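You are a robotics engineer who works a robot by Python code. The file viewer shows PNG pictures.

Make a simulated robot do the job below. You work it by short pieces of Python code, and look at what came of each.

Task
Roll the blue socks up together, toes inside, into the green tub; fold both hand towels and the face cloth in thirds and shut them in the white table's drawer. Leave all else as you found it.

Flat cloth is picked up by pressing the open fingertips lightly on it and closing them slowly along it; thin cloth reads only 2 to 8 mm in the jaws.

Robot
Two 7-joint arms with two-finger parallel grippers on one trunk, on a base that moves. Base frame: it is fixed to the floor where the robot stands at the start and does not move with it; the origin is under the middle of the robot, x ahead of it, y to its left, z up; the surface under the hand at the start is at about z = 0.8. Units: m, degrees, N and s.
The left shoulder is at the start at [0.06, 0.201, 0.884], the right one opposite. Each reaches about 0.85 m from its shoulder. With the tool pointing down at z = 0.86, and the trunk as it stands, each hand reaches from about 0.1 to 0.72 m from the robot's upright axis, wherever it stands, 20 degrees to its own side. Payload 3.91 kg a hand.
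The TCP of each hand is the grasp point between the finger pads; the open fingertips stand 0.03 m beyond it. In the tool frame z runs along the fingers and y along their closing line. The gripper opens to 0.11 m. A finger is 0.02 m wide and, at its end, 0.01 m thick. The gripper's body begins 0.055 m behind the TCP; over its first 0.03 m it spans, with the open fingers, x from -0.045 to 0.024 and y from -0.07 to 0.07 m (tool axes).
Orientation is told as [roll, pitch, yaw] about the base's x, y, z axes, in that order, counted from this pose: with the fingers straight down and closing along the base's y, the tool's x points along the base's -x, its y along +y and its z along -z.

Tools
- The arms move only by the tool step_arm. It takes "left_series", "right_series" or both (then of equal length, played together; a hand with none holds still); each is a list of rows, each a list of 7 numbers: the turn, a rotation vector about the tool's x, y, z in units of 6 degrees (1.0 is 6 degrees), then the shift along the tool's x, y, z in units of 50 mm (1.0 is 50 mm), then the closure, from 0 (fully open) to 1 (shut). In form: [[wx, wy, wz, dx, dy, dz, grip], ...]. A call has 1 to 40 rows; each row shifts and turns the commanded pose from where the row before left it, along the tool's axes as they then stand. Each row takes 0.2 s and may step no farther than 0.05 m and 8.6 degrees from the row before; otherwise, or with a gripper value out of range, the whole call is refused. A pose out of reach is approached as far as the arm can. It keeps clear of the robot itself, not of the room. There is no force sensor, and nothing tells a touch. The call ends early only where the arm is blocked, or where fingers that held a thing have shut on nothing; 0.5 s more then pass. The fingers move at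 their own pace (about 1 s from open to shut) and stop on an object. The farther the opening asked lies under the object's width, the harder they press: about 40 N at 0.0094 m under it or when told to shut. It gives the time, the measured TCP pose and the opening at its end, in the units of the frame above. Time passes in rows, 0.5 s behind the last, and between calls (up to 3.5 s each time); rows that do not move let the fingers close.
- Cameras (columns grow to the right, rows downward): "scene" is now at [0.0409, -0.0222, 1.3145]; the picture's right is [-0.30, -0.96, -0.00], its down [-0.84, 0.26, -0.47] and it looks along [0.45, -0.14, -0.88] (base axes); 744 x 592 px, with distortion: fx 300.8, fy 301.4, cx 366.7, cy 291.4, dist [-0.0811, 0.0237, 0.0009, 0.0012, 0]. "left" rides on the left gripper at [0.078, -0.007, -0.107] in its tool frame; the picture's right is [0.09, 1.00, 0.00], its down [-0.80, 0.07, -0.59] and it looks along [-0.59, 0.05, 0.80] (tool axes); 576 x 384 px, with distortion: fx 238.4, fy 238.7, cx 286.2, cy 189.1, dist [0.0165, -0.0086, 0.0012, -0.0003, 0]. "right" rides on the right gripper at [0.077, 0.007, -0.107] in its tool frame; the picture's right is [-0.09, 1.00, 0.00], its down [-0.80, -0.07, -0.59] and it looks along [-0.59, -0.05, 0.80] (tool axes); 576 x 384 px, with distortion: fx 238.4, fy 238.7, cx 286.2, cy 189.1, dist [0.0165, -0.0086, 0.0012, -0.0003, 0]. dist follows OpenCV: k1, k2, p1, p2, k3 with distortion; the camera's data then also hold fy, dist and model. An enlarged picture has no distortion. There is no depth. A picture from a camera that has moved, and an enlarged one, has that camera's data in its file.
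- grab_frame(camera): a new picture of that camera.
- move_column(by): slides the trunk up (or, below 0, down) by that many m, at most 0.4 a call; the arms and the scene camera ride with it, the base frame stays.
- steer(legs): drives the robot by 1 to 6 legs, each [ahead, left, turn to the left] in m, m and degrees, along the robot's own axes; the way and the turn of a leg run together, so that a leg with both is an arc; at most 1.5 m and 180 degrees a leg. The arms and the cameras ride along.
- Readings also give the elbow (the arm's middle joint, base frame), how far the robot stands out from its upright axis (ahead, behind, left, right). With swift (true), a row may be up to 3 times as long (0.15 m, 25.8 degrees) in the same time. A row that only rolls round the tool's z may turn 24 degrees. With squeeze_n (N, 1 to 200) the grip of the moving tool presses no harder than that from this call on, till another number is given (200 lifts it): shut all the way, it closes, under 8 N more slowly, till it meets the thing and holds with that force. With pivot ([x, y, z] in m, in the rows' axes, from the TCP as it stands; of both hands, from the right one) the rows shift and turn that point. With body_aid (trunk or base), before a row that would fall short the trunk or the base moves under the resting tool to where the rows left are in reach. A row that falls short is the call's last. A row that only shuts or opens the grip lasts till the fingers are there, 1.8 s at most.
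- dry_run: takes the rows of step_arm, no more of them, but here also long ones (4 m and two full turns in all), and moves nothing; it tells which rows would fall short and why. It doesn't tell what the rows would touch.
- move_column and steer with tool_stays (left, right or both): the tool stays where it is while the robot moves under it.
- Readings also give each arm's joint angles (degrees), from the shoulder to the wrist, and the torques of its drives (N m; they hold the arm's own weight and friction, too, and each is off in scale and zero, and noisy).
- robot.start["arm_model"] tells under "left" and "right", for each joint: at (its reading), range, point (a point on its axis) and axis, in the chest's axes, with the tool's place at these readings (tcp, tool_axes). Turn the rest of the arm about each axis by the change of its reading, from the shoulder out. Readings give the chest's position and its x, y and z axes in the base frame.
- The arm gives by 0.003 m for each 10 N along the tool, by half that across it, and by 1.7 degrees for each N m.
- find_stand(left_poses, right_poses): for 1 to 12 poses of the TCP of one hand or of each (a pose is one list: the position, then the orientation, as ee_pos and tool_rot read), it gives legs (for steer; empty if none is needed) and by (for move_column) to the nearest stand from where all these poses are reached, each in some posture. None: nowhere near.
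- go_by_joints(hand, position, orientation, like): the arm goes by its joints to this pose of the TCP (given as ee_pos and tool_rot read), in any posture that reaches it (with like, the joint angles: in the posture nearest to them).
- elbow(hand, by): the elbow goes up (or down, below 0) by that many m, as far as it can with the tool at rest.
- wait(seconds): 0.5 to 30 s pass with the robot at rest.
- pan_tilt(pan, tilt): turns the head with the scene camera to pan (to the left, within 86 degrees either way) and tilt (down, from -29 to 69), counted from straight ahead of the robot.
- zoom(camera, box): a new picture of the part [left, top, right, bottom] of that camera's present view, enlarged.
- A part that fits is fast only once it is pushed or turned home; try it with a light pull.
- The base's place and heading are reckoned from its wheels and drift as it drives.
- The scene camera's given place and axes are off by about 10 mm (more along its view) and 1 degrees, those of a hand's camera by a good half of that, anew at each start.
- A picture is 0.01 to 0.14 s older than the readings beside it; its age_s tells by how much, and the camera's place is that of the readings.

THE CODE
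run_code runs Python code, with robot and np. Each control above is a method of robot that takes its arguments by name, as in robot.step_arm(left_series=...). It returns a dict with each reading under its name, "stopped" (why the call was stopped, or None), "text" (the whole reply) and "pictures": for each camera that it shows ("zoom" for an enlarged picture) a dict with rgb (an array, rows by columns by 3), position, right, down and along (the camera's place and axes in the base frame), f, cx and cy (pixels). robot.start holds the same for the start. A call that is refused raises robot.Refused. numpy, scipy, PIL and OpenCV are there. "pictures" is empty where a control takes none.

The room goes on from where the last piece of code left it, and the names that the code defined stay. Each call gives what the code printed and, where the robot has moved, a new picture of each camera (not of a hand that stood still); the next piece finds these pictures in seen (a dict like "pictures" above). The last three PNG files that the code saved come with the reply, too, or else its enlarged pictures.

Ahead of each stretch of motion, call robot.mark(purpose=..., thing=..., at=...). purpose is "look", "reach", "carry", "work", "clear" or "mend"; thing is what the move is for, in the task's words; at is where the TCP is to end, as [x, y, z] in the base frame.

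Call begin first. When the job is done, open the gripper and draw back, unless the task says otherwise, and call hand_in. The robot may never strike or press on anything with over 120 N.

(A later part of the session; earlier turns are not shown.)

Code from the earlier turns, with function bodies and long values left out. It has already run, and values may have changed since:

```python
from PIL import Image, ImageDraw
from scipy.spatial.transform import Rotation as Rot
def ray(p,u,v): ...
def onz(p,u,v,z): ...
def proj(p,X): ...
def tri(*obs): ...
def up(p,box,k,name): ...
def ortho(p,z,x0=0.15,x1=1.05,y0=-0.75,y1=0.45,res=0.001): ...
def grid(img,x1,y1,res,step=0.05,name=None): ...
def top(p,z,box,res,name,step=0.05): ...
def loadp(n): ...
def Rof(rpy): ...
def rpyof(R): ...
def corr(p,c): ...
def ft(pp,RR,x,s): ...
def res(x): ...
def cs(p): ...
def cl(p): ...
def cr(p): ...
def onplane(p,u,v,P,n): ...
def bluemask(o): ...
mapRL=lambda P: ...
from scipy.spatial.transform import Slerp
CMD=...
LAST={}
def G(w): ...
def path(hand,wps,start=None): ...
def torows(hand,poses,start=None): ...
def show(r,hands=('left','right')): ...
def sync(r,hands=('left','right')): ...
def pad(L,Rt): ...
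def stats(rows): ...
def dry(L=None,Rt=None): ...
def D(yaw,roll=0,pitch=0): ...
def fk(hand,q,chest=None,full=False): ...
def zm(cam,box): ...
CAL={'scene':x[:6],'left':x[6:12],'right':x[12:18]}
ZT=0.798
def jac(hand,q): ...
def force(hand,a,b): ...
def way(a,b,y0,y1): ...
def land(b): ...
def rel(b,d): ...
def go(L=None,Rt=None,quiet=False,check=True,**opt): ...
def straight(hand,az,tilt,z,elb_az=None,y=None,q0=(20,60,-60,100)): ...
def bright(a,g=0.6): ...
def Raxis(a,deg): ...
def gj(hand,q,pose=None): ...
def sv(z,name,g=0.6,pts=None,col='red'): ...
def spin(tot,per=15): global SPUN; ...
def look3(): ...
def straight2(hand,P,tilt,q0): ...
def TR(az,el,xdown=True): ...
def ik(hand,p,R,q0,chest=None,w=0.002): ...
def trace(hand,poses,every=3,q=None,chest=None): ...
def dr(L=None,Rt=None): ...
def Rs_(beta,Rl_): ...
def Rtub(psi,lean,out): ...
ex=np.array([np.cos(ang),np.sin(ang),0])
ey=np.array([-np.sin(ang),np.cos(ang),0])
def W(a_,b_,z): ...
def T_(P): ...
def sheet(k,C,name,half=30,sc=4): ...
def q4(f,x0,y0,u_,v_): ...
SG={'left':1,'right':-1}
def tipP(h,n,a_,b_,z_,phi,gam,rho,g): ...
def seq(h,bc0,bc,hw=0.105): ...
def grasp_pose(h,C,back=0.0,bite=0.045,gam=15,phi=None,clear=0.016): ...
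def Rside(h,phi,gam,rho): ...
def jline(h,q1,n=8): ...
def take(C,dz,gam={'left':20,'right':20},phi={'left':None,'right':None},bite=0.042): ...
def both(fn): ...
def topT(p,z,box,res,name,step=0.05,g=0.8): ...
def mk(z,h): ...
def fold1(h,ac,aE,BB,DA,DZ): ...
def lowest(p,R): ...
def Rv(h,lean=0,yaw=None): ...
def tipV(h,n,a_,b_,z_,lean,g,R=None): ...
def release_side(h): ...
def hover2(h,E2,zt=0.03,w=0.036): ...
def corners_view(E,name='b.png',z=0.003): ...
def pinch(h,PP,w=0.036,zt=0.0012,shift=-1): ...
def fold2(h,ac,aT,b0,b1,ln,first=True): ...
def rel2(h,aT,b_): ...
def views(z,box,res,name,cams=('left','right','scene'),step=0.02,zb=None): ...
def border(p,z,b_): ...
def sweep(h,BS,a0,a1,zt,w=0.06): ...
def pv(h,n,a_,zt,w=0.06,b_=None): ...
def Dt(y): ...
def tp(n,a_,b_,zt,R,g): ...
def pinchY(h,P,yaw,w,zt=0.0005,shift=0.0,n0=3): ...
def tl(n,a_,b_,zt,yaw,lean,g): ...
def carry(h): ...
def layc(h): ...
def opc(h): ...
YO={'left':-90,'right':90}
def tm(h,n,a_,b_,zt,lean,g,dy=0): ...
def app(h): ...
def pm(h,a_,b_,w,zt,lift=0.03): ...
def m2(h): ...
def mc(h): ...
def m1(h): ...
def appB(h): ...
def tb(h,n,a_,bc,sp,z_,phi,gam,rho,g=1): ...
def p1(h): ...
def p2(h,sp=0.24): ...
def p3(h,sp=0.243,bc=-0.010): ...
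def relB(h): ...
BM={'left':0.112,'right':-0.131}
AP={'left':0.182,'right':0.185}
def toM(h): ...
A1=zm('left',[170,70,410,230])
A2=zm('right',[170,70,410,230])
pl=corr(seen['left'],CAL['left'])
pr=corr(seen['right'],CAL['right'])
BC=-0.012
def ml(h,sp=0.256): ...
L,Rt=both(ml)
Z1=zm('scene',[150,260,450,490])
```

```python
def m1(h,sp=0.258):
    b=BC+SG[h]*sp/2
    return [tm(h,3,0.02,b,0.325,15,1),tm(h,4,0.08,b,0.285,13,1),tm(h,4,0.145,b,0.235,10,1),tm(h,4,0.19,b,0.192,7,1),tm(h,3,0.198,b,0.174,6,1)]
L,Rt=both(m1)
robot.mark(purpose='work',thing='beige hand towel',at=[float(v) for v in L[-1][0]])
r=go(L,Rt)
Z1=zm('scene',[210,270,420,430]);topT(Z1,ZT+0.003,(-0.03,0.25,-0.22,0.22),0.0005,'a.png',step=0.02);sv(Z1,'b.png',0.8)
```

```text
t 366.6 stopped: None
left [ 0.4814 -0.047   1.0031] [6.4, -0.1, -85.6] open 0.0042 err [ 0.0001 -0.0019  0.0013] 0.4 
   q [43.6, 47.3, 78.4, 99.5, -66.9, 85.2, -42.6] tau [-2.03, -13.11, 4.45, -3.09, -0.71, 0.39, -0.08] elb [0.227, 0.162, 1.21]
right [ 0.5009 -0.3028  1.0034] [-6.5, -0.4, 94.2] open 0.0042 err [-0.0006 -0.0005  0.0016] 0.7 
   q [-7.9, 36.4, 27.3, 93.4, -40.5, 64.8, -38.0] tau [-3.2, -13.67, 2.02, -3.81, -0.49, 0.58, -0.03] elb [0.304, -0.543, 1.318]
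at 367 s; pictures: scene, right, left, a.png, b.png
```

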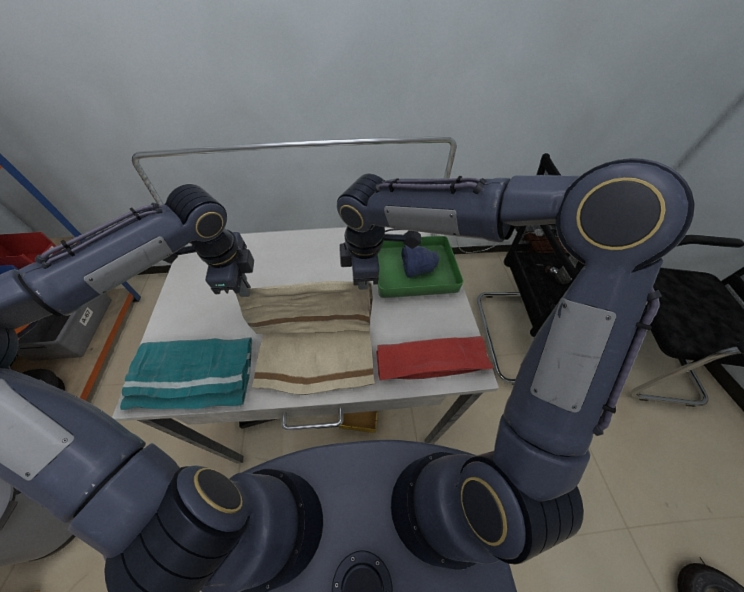

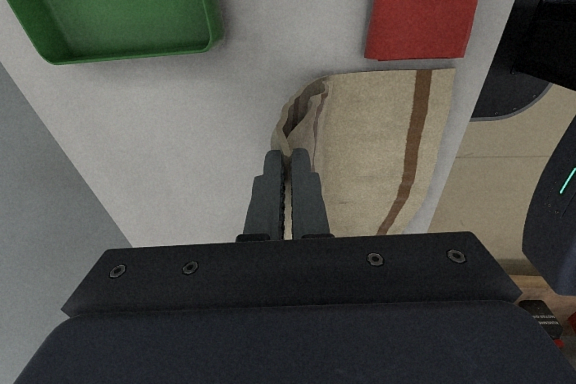

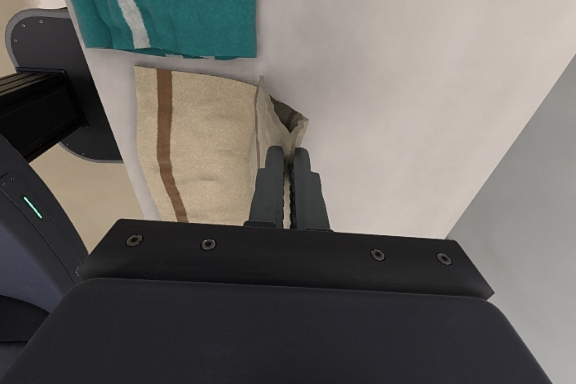

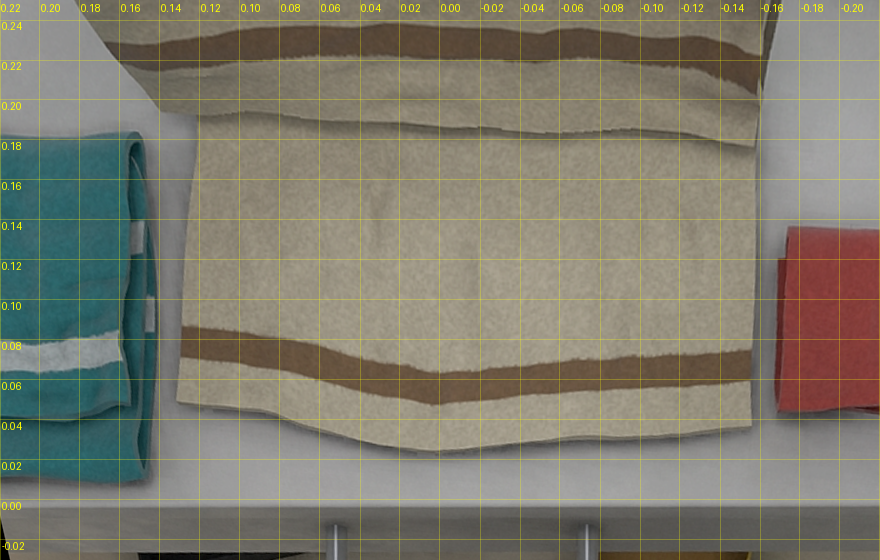

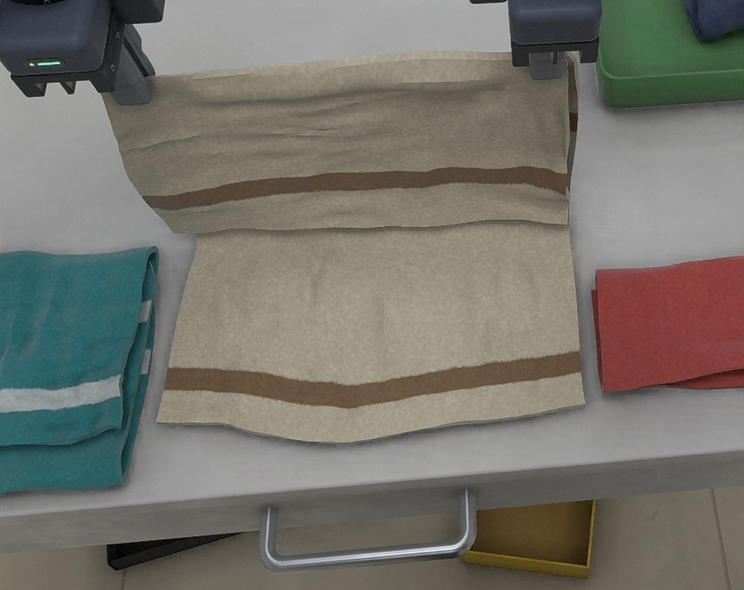

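```python
BM={'left':BC+0.128,'right':BC-0.130};DA={'left':0.004,'right':-0.004}
L,Rt=both(lambda h:[tm(h,3,0.168+DA[h],BM[h],0.165,8,1),tm(h,4,0.122+DA[h],BM[h],0.148,11,1),tm(h,4,0.075+DA[h],BM[h],0.11,15,1),tm(h,3,0.05+DA[h],BM[h],0.065,18,1)])
robot.mark(purpose='work',thing='beige hand towel',at=[float(v) for v in W(0.035,BM['left'],ZT+0.045)])
r=go(L,Rt)
A1=zm('left',[170,30,450,217]);A2=zm('right',[130,30,410,217])
Image.fromarray(np.hstack([bright(A1['rgb'],0.9),bright(A2['rgb'],0.7)])).save('a.png')
```

```text
t 370.0 stopped: None
left [ 0.3318 -0.0589  0.8918] [17.9, 0.0, -85.5] open 0.0042 err [ 0.0001 -0.0011  0.0003] 0.1 
   q [63.4, 44.9, 78.3, 143.6, -93.9, 63.1, -11.3] tau [-0.36, -10.39, 2.97, -1.96, -0.56, 0.64, -0.16] elb [0.151, 0.199, 1.206]
right [ 0.3447 -0.3155  0.8926] [-17.8, -0.4, 94.5] open 0.0042 err [0.0007 0.0002 0.0011] 0.4 
   q [-25.8, 33.8, 15.0, 134.9, -76.7, 35.6, 18.2] tau [-2.09, -9.3, 0.59, -1.38, 0.01, 1.01, -0.11] elb [0.271, -0.498, 1.346]
at 370 s; pictures: scene, right, left, a.png
```

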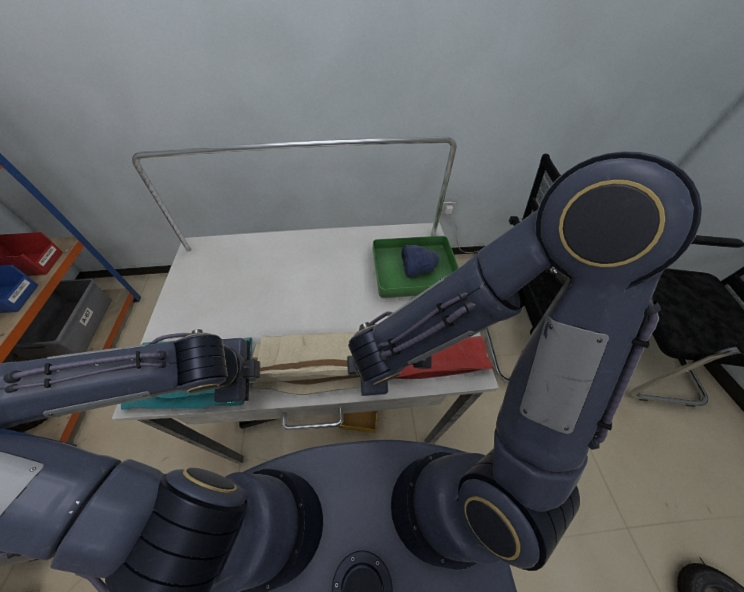

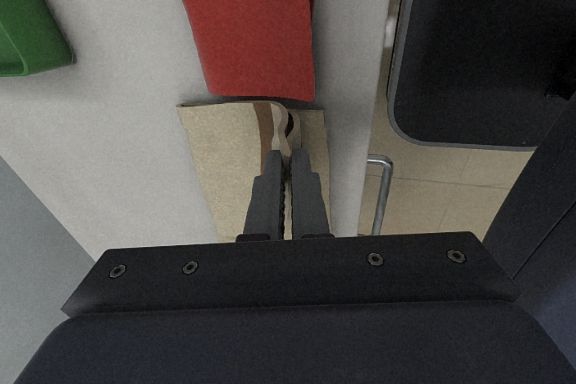

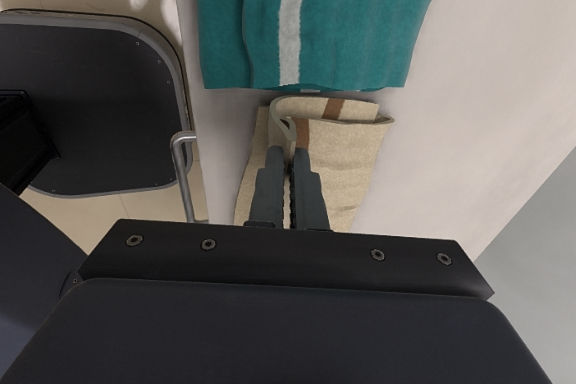

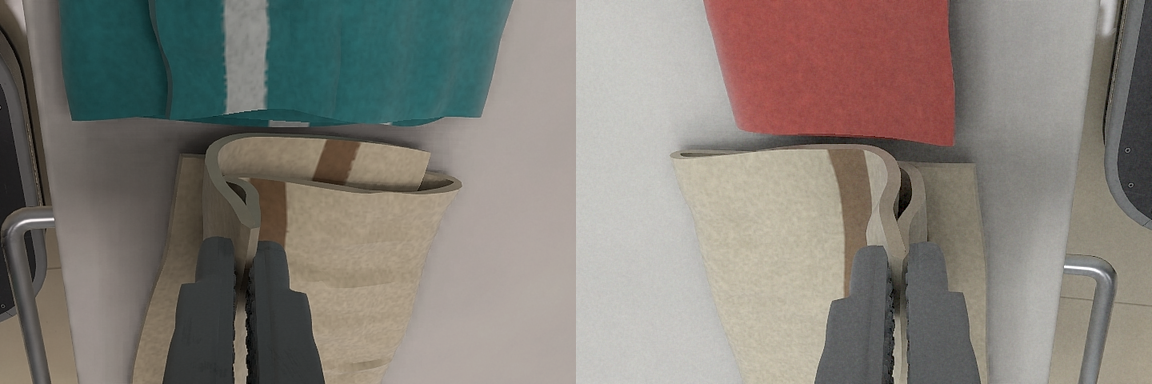

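```python
for nm,u,zz in [('inner hem',(428,152),0.008),('crease',(461,185),0.008),('bend',(207,150),0.018),('bottom hem',(182,157),0.003),('stripe',(343,146),0.008)]: print('L',nm,T_(onz(A1,*u,ZT+zz)).round(3))
for nm,u,zz in [('crease',(671-576,153),0.008),('bend',(922-576,170),0.018),('bottom hem',(974-576,164),0.003),('red',(954-576,146),0.01)]: print('R',nm,T_(onz(A2,*u,ZT+zz)).round(3))
Z1=zm('scene',[230,310,400,410]);topT(Z1,ZT+0.008,(-0.03,0.25,-0.22,0.22),0.0005,'a.png',step=0.02)
```

```text
L inner hem [0.158 0.133 0.806]
L crease [0.183 0.117 0.806]
L bend [0.052 0.139 0.816]
L bottom hem [0.046 0.131 0.801]
L stripe [0.114 0.136 0.806]
R crease [ 0.175 -0.16   0.806]
R bend [ 0.053 -0.159  0.816]
R bottom hem [ 0.037 -0.156  0.801]
R red [ 0.043 -0.165  0.808]
at 370 s; pictures: a.png
```

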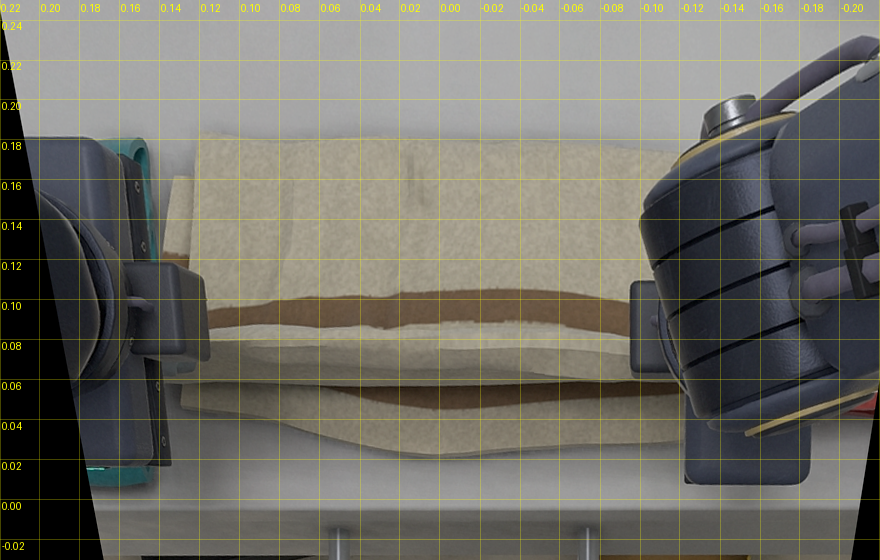

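```python
DA={'left':0.005,'right':-0.003}
L,Rt=both(lambda h:[tm(h,3,0.085+DA[h],BM[h],0.118,14,1),tm(h,3,0.138+DA[h],BM[h],0.16,11,1),tm(h,4,0.19+DA[h],BM[h],0.163,9,1),tm(h,3,0.162+DA[h],BM[h],0.146,11,1),tm(h,4,0.108+DA[h],BM[h],0.104,15,1),tm(h,3,0.074+DA[h],BM[h],0.058,18,1)])
robot.mark(purpose='mend',thing='beige hand towel',at=[float(v) for v in L[-1][0]])
r=go(L,Rt)
A1=zm('left',[170,30,450,217]);A2=zm('right',[130,30,410,217])
Image.fromarray(np.hstack([bright(A1['rgb'],0.9),bright(A2['rgb'],0.7)])).save('a.png')
Z1=zm('scene',[230,310,400,410]);topT(Z1,ZT+0.008,(-0.03,0.25,-0.22,0.22),0.0005,'b.png',step=0.02)
```

```text
t 374.5 stopped: None
left [ 0.3568 -0.0567  0.8854] [17.9, -0.1, -85.5] open 0.0042 err [ 0.0002 -0.0008  0.0009] 0.1 
   q [60.2, 46.6, 74.1, 139.1, -95.1, 62.4, -13.4] tau [-0.94, -10.74, 2.99, -2.27, -0.59, 0.71, -0.18] elb [0.166, 0.198, 1.198]
right [ 0.3686 -0.3135  0.8853] [-17.9, -0.2, 94.7] open 0.0042 err [-0.0003  0.0002  0.0008] 0.3 
   q [-24.4, 35.9, 12.7, 131.5, -77.5, 34.5, 14.8] tau [-2.36, -9.71, 0.12, -1.33, -0.09, 1.16, -0.11] elb [0.282, -0.495, 1.339]
at 374 s; pictures: scene, right, left, a.png, b.png
```

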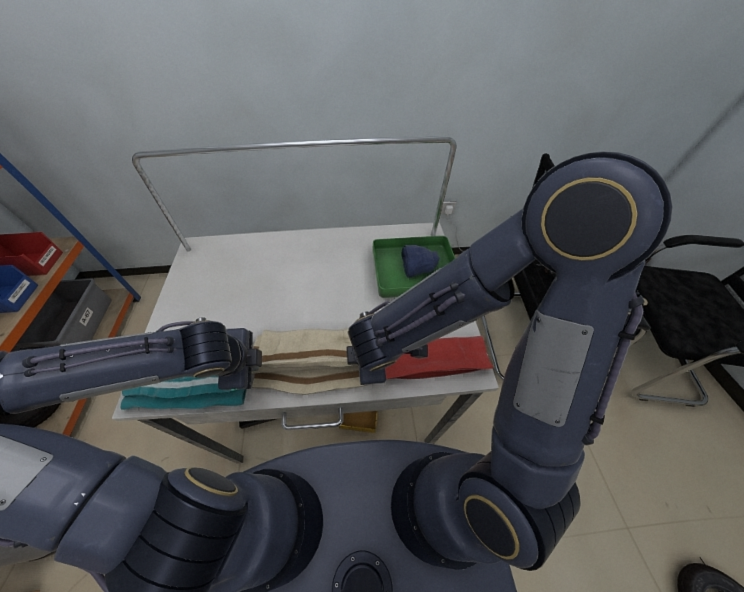

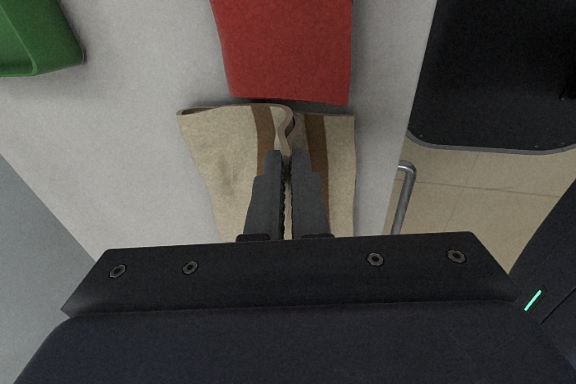

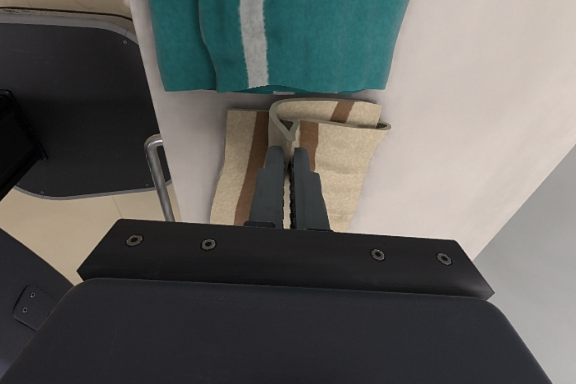

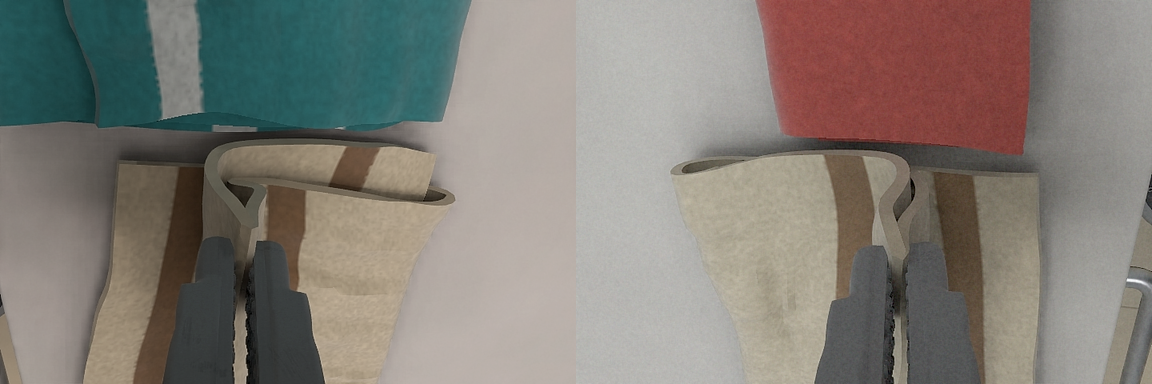

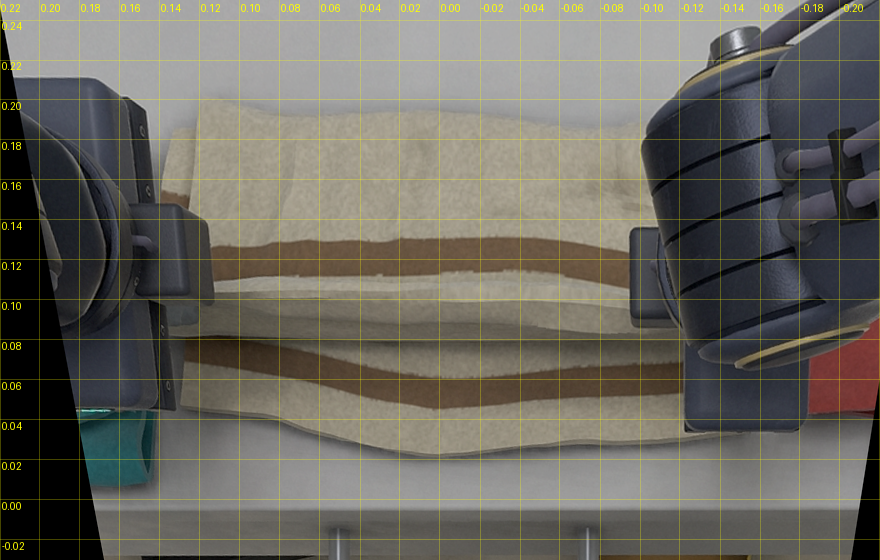

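```python
DA={'left':0.004,'right':-0.003}
L,Rt=both(lambda h:[tm(h,2,0.054+DA[h],BM[h],0.038,19,1),tm(h,4,0.036+DA[h],BM[h],0.016,19,1),tm(h,3,0.033+DA[h],BM[h],0.018,19,G(0.022)),tm(h,4,0.028+DA[h],BM[h],0.06,8,G(0.03))])
dr(L,Rt);trace('left',L)
robot.mark(purpose='work',thing='beige hand towel',at=[float(v) for v in L[5][0]])
r=go(L,Rt)
A1=zm('left',[170,30,480,237]);A2=zm('right',[100,30,410,237])
Image.fromarray(np.hstack([bright(A1['rgb'],0.9),bright(A2['rgb'],0.7)])).save('a.png')
```

```text
L (13, np.float64(0.0166), np.float64(2.75)) R (13, np.float64(0.0161), np.float64(2.75)) every row is in reach
3 [ 0.329 -0.058  0.857] [  61.   51.   69.  145. -107.   63.   -5.] 0.0 [0.17 0.21 1.17]
6 [ 0.317 -0.059  0.842] [  61.   54.   65.  147. -113.   65.   -2.] 0.0 [0.18 0.21 1.16]
9 [ 0.314 -0.059  0.844] [  61.   53.   66.  148. -112.   65.   -2.] 0.0 [0.17 0.21 1.16]
12 [ 0.314 -0.059  0.872] [ 61.  48.  74. 142. -90.  65. -14.] 0.0 [0.16 0.2  1.19]
t 377.9 stopped: None
left [ 0.3147 -0.0602  0.8877] [7.9, 0.1, -85.4] open 0.0311 err [-0.0001 -0.001  -0.    ] 0.2 
   q [61.4, 43.8, 76.7, 140.1, -81.2, 64.6, -18.7] tau [-1.4, -9.86, 3.6, -1.8, -0.11, -0.06, -0.18] elb [0.156, 0.194, 1.212]
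right [ 0.328  -0.3178  0.8877] [-7.9, 0.2, 94.3] open 0.0311 err [-0.0001 -0.0009 -0.    ] 0.3 
   q [-20.2, 34.5, 19.3, 132.1, -59.9, 37.5, 1.4] tau [-3.44, -8.98, 1.85, -1.87, -0.13, 0.05, -0.02] elb [0.282, -0.511, 1.338]
at 378 s; pictures: scene, right, left, a.png
```

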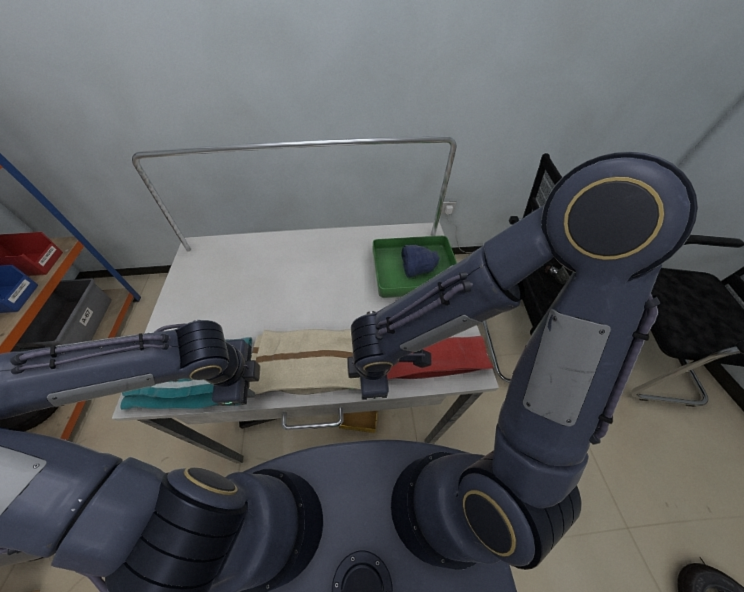

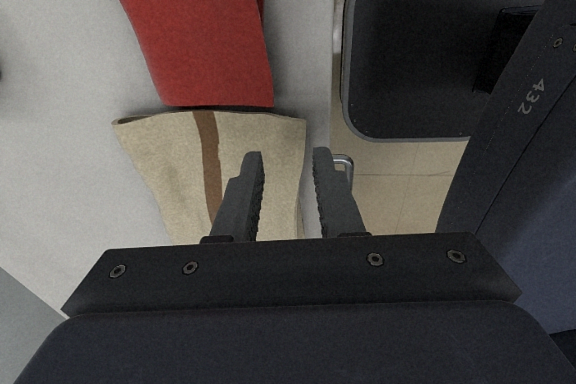

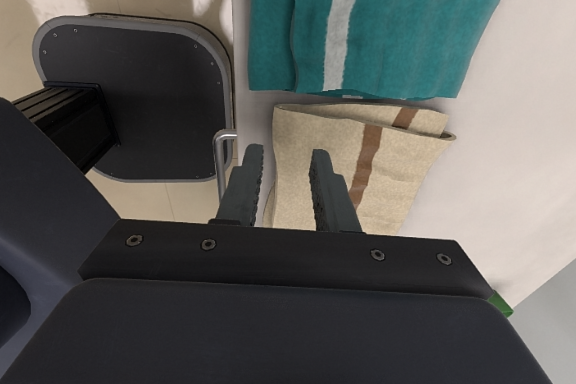

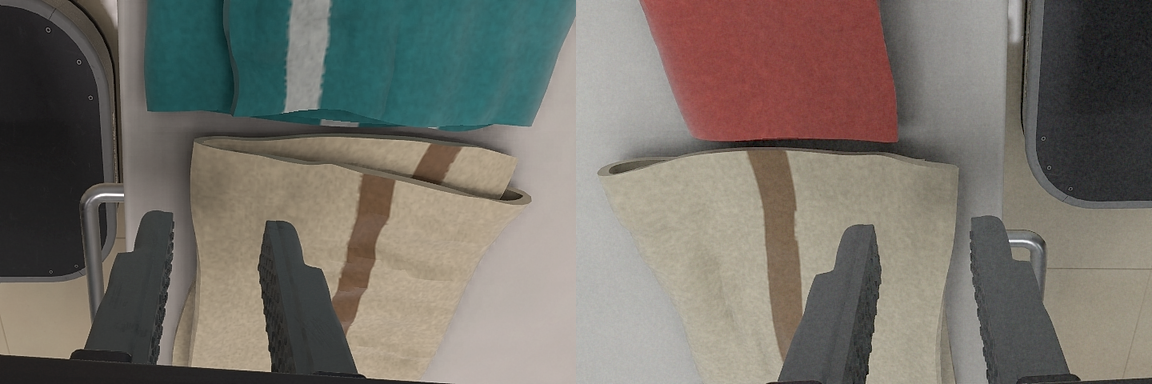

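```python
robot.mark(purpose='reach',thing="white table's drawer",at=[float(v) for v in W(-0.21,0.116,0.888)])
r=robot.steer(legs=[[-0.24,0,-0.3]]);sync(r);show(r);print(r['robot x, y, heading'],r['stands out'],T_(r['chest position']))
Zt=zm('scene',[130,170,490,400]);topT(Zt,ZT,(-0.1,0.62,-0.5,0.5),0.001,'a.png')
Zh=zm('scene',[250,280,400,380]);sv(Zh,'b.png',0.8)
```

```text
t 379.8 stopped: None
left [ 0.0863 -0.0797  0.8874] [8.1, 0.0, -85.8] open 0.0311 err [0. 0. 0.] 0.0 
   q [61.7, 43.7, 76.8, 140.2, -81.5, 64.3, -18.8] tau [-1.76, -9.05, 3.3, -1.85, -0.06, -0.04, -0.19] elb [-0.073, 0.175, 1.212]
right [ 0.0978 -0.3382  0.8872] [-7.9, 0.2, 94.0] open 0.0311 err [0. 0. 0.] 0.0 
   q [-20.1, 34.5, 19.2, 132.1, -60.0, 37.4, 1.3] tau [-2.89, -9.24, 2.42, -2.28, 0.05, 0.16, -0.1] elb [0.05, -0.531, 1.337]
[-0.2104, -0.3146, 4.5] [0.36, 0.29, 0.55, 0.31] [-0.5102 -0.0977  1.053 ]
at 380 s; pictures: scene, right, left, a.png, b.png
```

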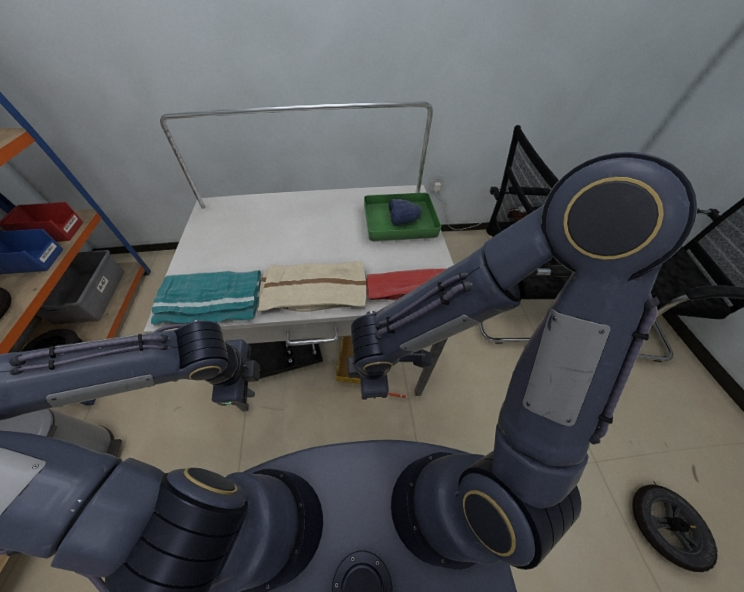

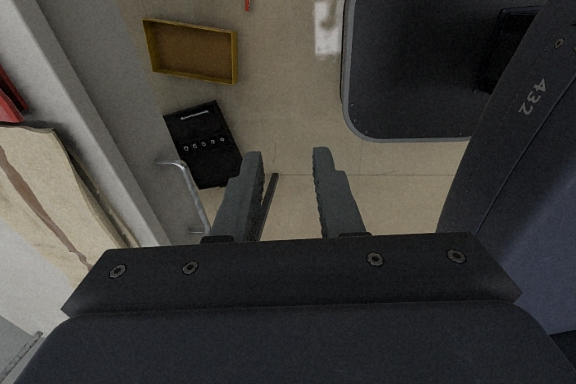

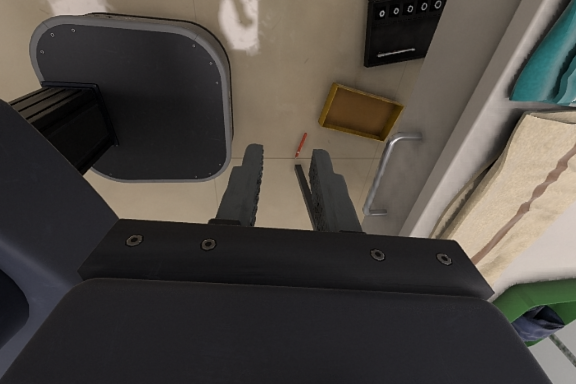

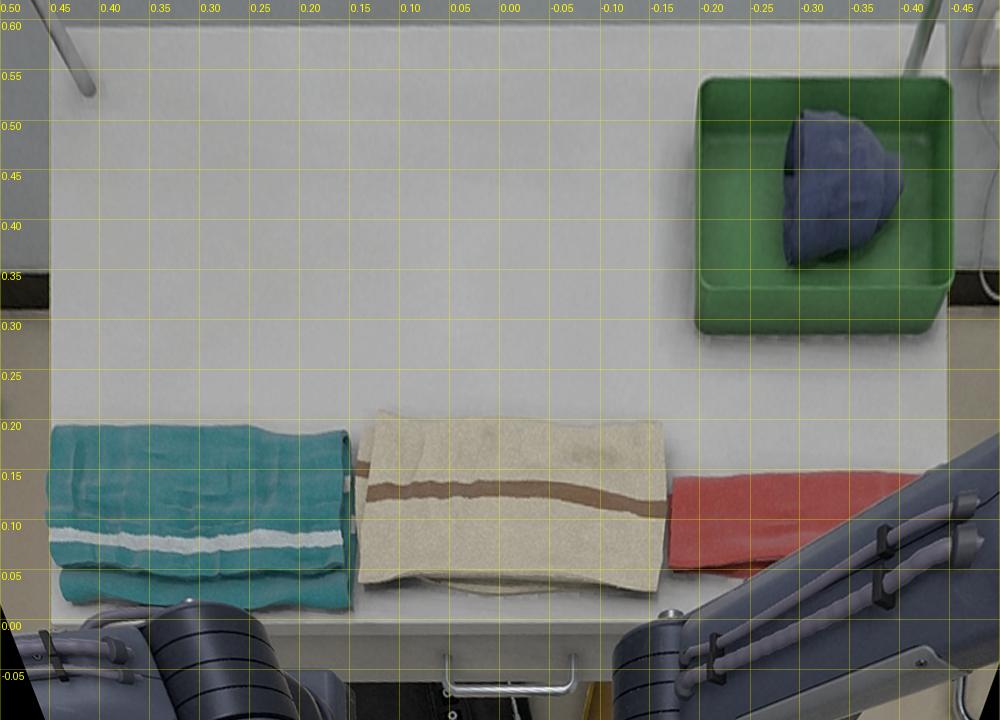

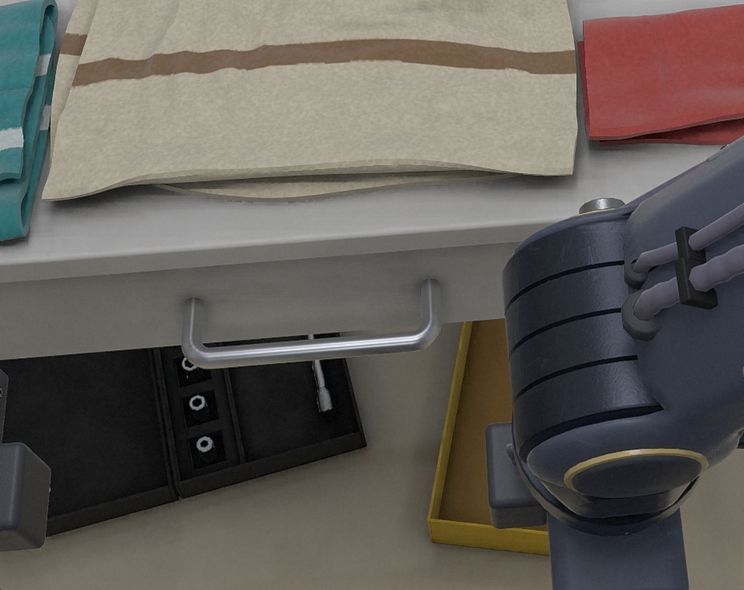

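```python
A1=zm('left',[330,100,480,230]);A2=zm('right',[120,130,270,250])
sv(A1,'a.png',0.8);sv(A2,'b.png',0.7);print(A1['rgb'].shape,A2['rgb'].shape)
```

```text
(384, 576, 3) (384, 576, 3)
at 380 s; pictures: a.png, b.png
```

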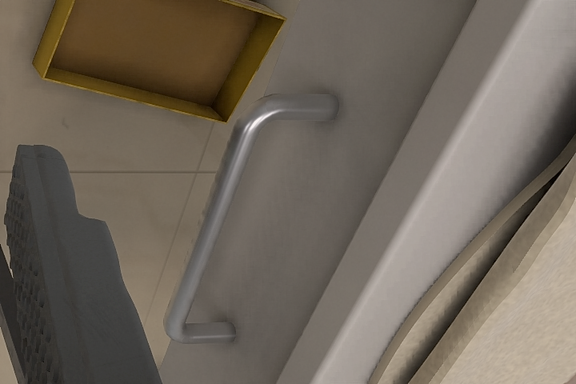

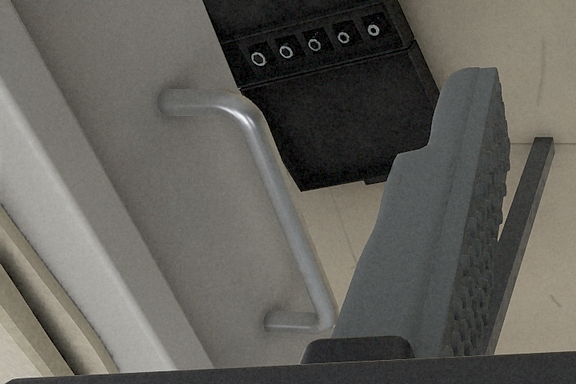

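```python
for nm,o in [('root L',((A1,331,107),(A2,268,321),(Zh,194,303))),('root R',((A1,231,332),(A2,166,103),(Zh,431,285))),
             ('corner L',((A1,251,108),(A2,331,323),(Zh,191,360))),('corner R',((A1,172,333),(A2,247,104),(Zh,433,339)))]:
    X,e=tri(*o);X2,e2=tri(*o[:2]);print(nm,T_(X).round(4),e,T_(X2).round(4),e2)
print('front bottom',T_(onplane(Zh,100,350,W(0.008,0,0),ex)).round(3),'top edge',T_(onplane(Zh,300,246,W(0.0,0,0),ex)).round(3),T_(onplane(Zh,300,262,W(0.0,0,0),ex)).round(3))
```

```text
root L [0.0107 0.071  0.7166] [0.0024, 0.0021, 0.0007] [0.0106 0.0705 0.7165] [0.0022, 0.0022]
root R [ 0.0094 -0.0699  0.7177] [0.003, 0.0025, 0.0006] [ 0.0092 -0.07    0.7177] [0.0027, 0.0027]
corner L [-0.0283  0.0699  0.7169] [0.0036, 0.0026, 0.0014] [-0.0287  0.0692  0.7167] [0.0031, 0.0031]
corner R [-0.0281 -0.069   0.7174] [0.0024, 0.001, 0.0016] [-0.029  -0.0686  0.7174] [0.0016, 0.0016]
front bottom [0.008 0.137 0.674] top edge [ 0.    -0.001  0.788] [0.    0.001 0.771]
at 380 s; pictures: none, as the robot has not moved
```

```python
HB=np.array([-0.029,0.015,0.717])
def hb(n,a_,lean,g,back=0.0,b_=None,h='left',z_=None):
    R=Raxis(ey,-lean)@Dt(YO[h]);return (n,W(a_,HB[1] if b_ is None else b_,HB[2] if z_ is None else z_)-(0.014+back)*R[:,2],R,g)
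reach=[hb(5,-0.07,22,G(0.03),back=0.12,b_=0.06),hb(5,-0.029,35,G(0.03),back=0.055)]
grip=[hb(5,-0.029,35,G(0.03)),hb(3,-0.029,35,1)]
pull=[hb(5,-0.08,30,1),hb(5,-0.15,14,1),hb(8,-0.255,0,1)]
L=path('left',reach+grip+pull);dr(L);trace('left',L,every=4)
L=path('left',reach)
robot.mark(purpose='reach',thing="white table's drawer",at=[float(v) for v in grip[0][1]])
r=go(L)
A1=zm('left',[190,70,410,217]);sv(A1,'a.png',0.8,pts=[W(-0.029,b_,0.717) for b_ in(-0.06,-0.03,0,0.015,0.03,0.06)])
```

```text
L (36, np.float64(0.0232), np.float64(3.2)) every row is in reach
4 [ 0.157 -0.118  0.852] [  45.   57.   63.  135. -106.   67.   -2.] 0.0 [0.02 0.16 1.16]
8 [ 0.208 -0.157  0.8  ] [  36.   72.   52.  128. -131.   72.   10.] 0.0 [0.08 0.13 1.09]
12 [ 0.243 -0.167  0.75 ] [  35.   80.   45.  120. -145.   70.   13.] 0.0 [0.1  0.11 1.04]
16 [ 0.258 -0.165  0.728] [  35.   83.   43.  116. -147.   68.   12.] 0.0 [0.1  0.11 1.03]
20 [ 0.246 -0.166  0.729] [  35.   82.   44.  117. -144.   68.   11.] 0.0 [0.1  0.11 1.03]
24 [ 0.196 -0.17   0.729] [  36.   82.   44.  124. -139.   71.   13.] 0.0 [0.09 0.11 1.03]
28 [ 0.142 -0.174  0.731] [  36.   80.   46.  127. -124.   71.    9.] 0.0 [0.09 0.11 1.04]
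32 [ 0.091 -0.178  0.731] [  36.   81.   45.  132. -120.   73.   11.] 0.0 [0.09 0.12 1.03]
36 [ 0.041 -0.182  0.731] [  37.   83.   45.  136. -116.   74.   14.] 0.0 [0.09 0.11 1.02]
t 382.1 stopped: None
left [ 0.2256 -0.1683  0.7737] [35.0, 0.3, -85.4] open 0.0311 err [-0.0011 -0.0009  0.0002] 0.3 
   q [33.6, 76.8, 46.3, 125.3, -142.0, 73.0, 15.3] tau [-3.51, -12.18, 4.75, 1.31, -0.64, 0.05, -0.15] elb [0.095, 0.108, 1.064]
at 382 s; pictures: scene, left, a.png
```

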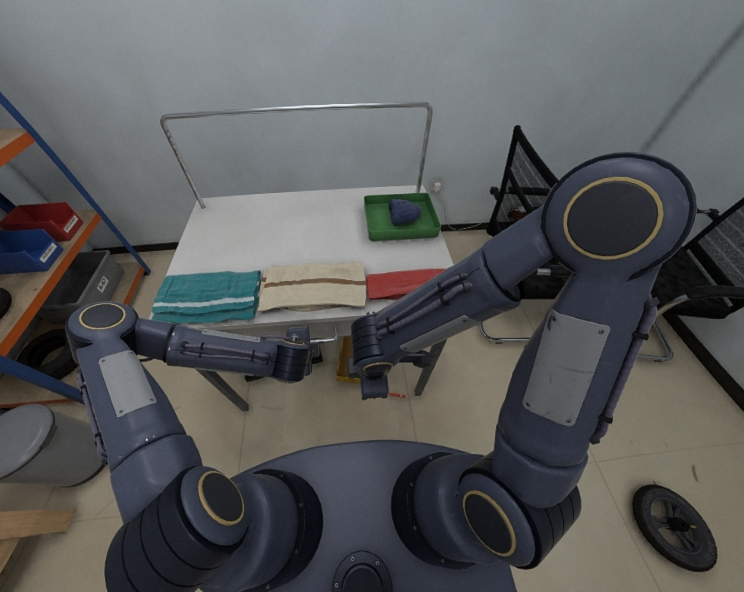

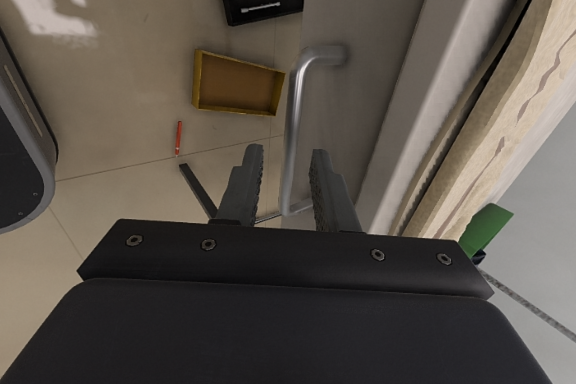

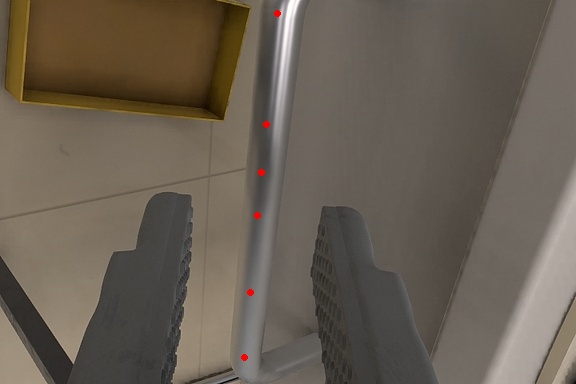

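```python
r0=dict(LAST)
r=go(path('left',grip),quiet=True);print(r['left_opening'],force('left',r0,r))
assert 0.005<r['left_opening']<0.016
robot.mark(purpose='work',thing="white table's drawer",at=[float(v) for v in pull[-1][1]])
r=go(path('left',pull[:2]));print(force('left',r0,r))
Zh=zm('scene',[150,260,480,440]);sv(Zh,'b.png',0.8)
```

```text
0.0118 [8.2 0.4 1.7]
t 387.1 stopped: None
left [ 0.1455 -0.1739  0.734 ] [15.1, -0.3, -85.1] open 0.0118 err [0.0034 0.0002 0.0034] 1.2 
   q [35.0, 78.7, 45.3, 127.6, -124.8, 70.1, 11.1] tau [-2.89, -7.02, 0.39, 5.23, 2.27, -0.7, -0.42] elb [0.093, 0.112, 1.049]
[12.   2.2  9.1]
at 387 s; pictures: scene, left, b.png
```

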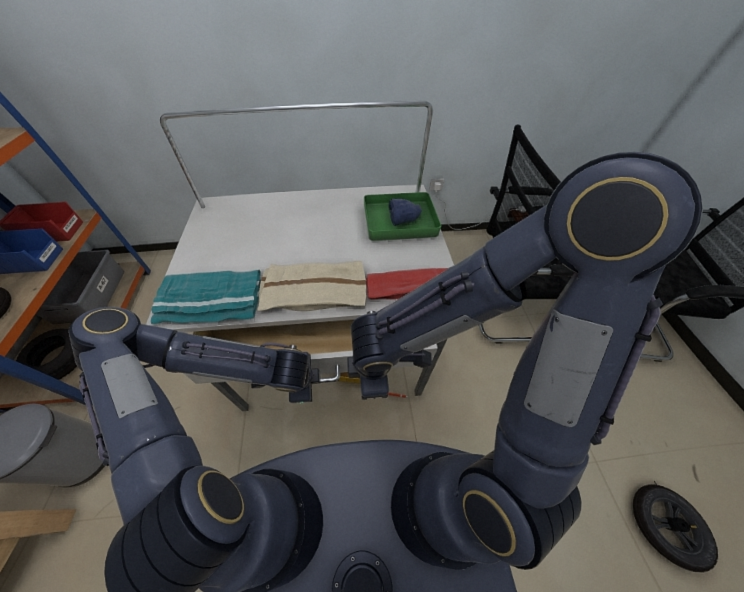

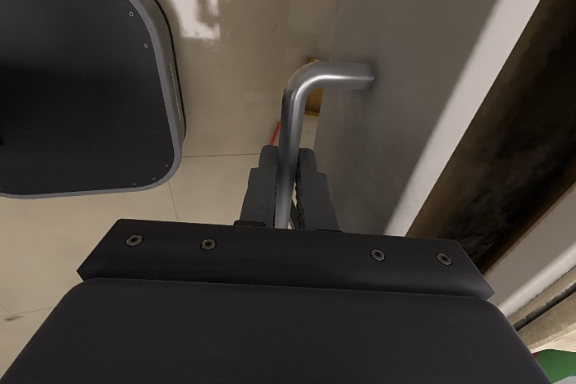

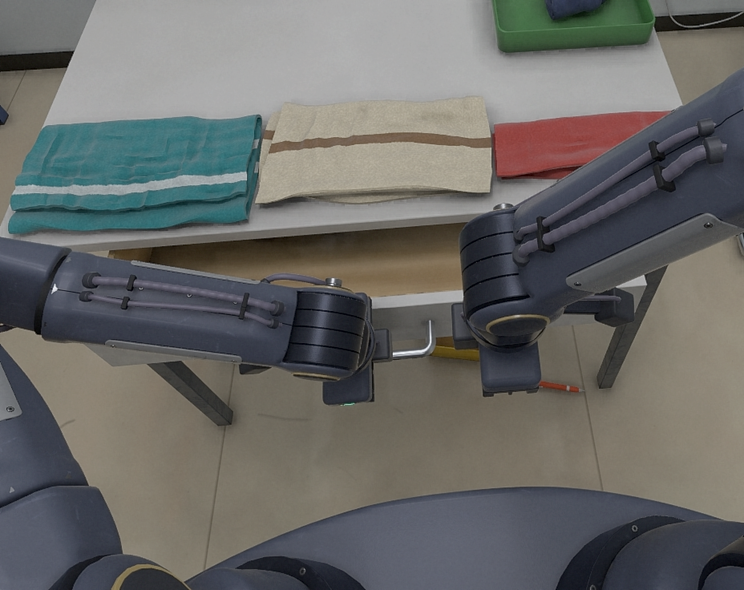

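```python
pull2=[hb(8,-0.268,0,1,z_=0.721)]
L=path('left',pull2);print(dr(L))
r=go(L);print(force('left',r0,r))
Zh=zm('scene',[130,270,490,470]);sv(Zh,'b.png',0.8)
```

```text
L (8, np.float64(0.0143), np.float64(1.75)) every row is in reach
True
t 389.1 stopped: None
left [ 0.0314 -0.1831  0.7358] [1.2, -0.4, -85.0] open 0.0118 err [ 0.0036 -0.      0.0008] 1.4 
   q [35.9, 82.7, 43.5, 138.7, -118.1, 74.3, 18.4] tau [-2.94, -6.42, 1.04, 6.96, 2.32, -0.66, -0.28] elb [0.093, 0.11, 1.026]
[17.3  2.8  4.6]
at 389 s; pictures: scene, left, b.png
```

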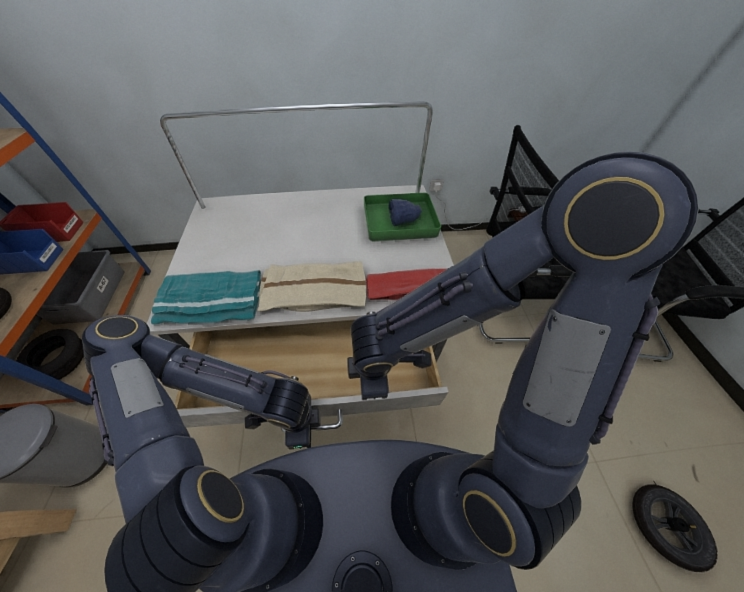

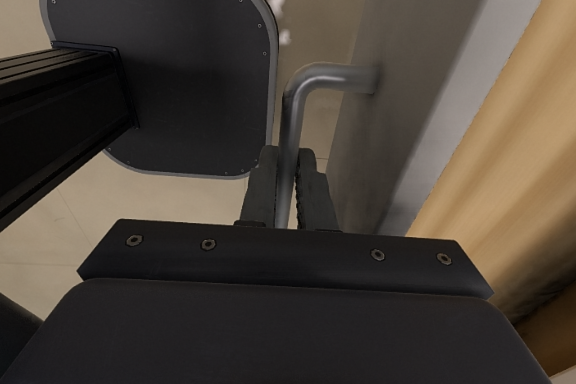

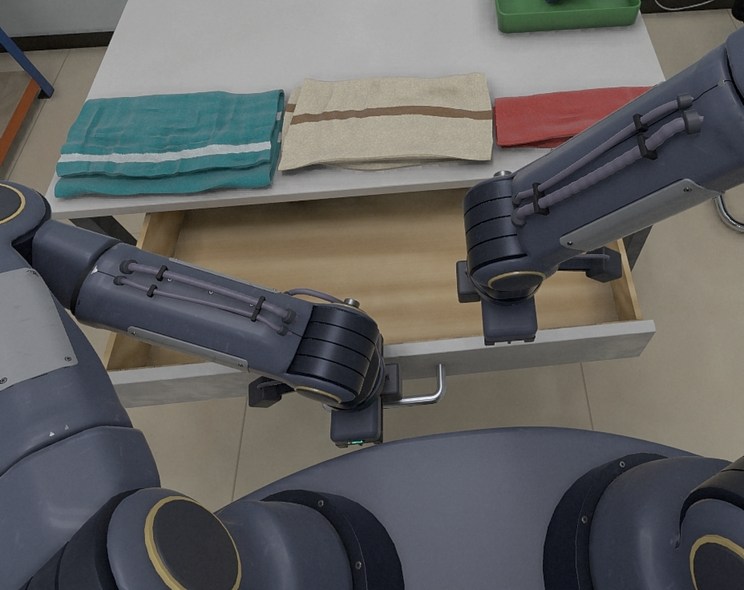

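```python
BM={'left':0.106,'right':-0.143};AP={'left':0.16,'right':0.153}
WP=0.07
L=path('left',[hb(2,-0.2645,0,G(0.026),z_=0.722),hb(4,-0.262,0,G(0.026),z_=0.80),tm('left',5,-0.15,0.05,0.06,0,G(0.045)),tm('left',10,AP['left'],BM['left'],0.045,0,G(WP))])
Rt=path('right',[(6,None,None,None),tm('right',15,AP['right'],BM['right'],0.045,0,G(WP))])
print(dr(L,Rt));trace('left',L,every=4)
robot.mark(purpose='reach',thing='beige hand towel',at=[float(v) for v in L[-1][0]])
r=go(L,Rt)
Zh=zm('scene',[130,240,490,470]);sv(Zh,'b.png',0.8)
views(ZT+0.012,(0.0,0.24,-0.2,0.2),0.0005,'a.png',cams=('left','right'))
```

```text
L (21, np.float64(0.0367), np.float64(0.0)) R (21, np.float64(0.0408), np.float64(0.53)) every row is in reach
True
4 [ 0.032 -0.183  0.767] [  35.   78.   50.  140. -109.   75.   16.] 0.0 [0.09 0.11 1.05]
8 [ 0.061 -0.171  0.852] [ 38.  65.  69. 138. -86.  78.   5.] 0.0 [0.06 0.13 1.12]
12 [ 0.168 -0.131  0.888] [ 43.  62.  74. 118. -79.  83. -20.] 0.0 [0.04 0.15 1.13]
16 [ 0.281 -0.098  0.886] [ 37.  67.  71.  94. -80.  86. -38.] 0.0 [0.07 0.13 1.11]
20 [ 0.412 -0.066  0.877] [ 23.  76.  67.  55. -83.  89. -61.] 0.0 [0.13 0.06 1.09]
t 393.9 stopped: None
left [ 0.4459 -0.0588  0.874 ] [0.1, 0.2, -85.8] open 0.0706 err [-0.0015 -0.      0.001 ] 0.4 
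   q [17.2, 78.1, 63.3, 41.6, -81.1, 88.9, -69.1] tau [-5.52, -19.15, 3.69, -0.67, -0.09, -0.18, -0.11] elb [0.143, 0.029, 1.086]
right [ 0.4586 -0.3076  0.8734] [0.0, -0.2, 94.6] open 0.07 err [-0.0013 -0.      0.0004] 0.2 
   q [-8.3, 77.8, 23.2, 33.7, -42.8, 79.2, -63.8] tau [-7.05, -21.37, 2.04, -3.68, -0.07, -0.04, -0.03] elb [0.192, -0.466, 1.138]
at 394 s; pictures: scene, right, left, b.png, a.png
```

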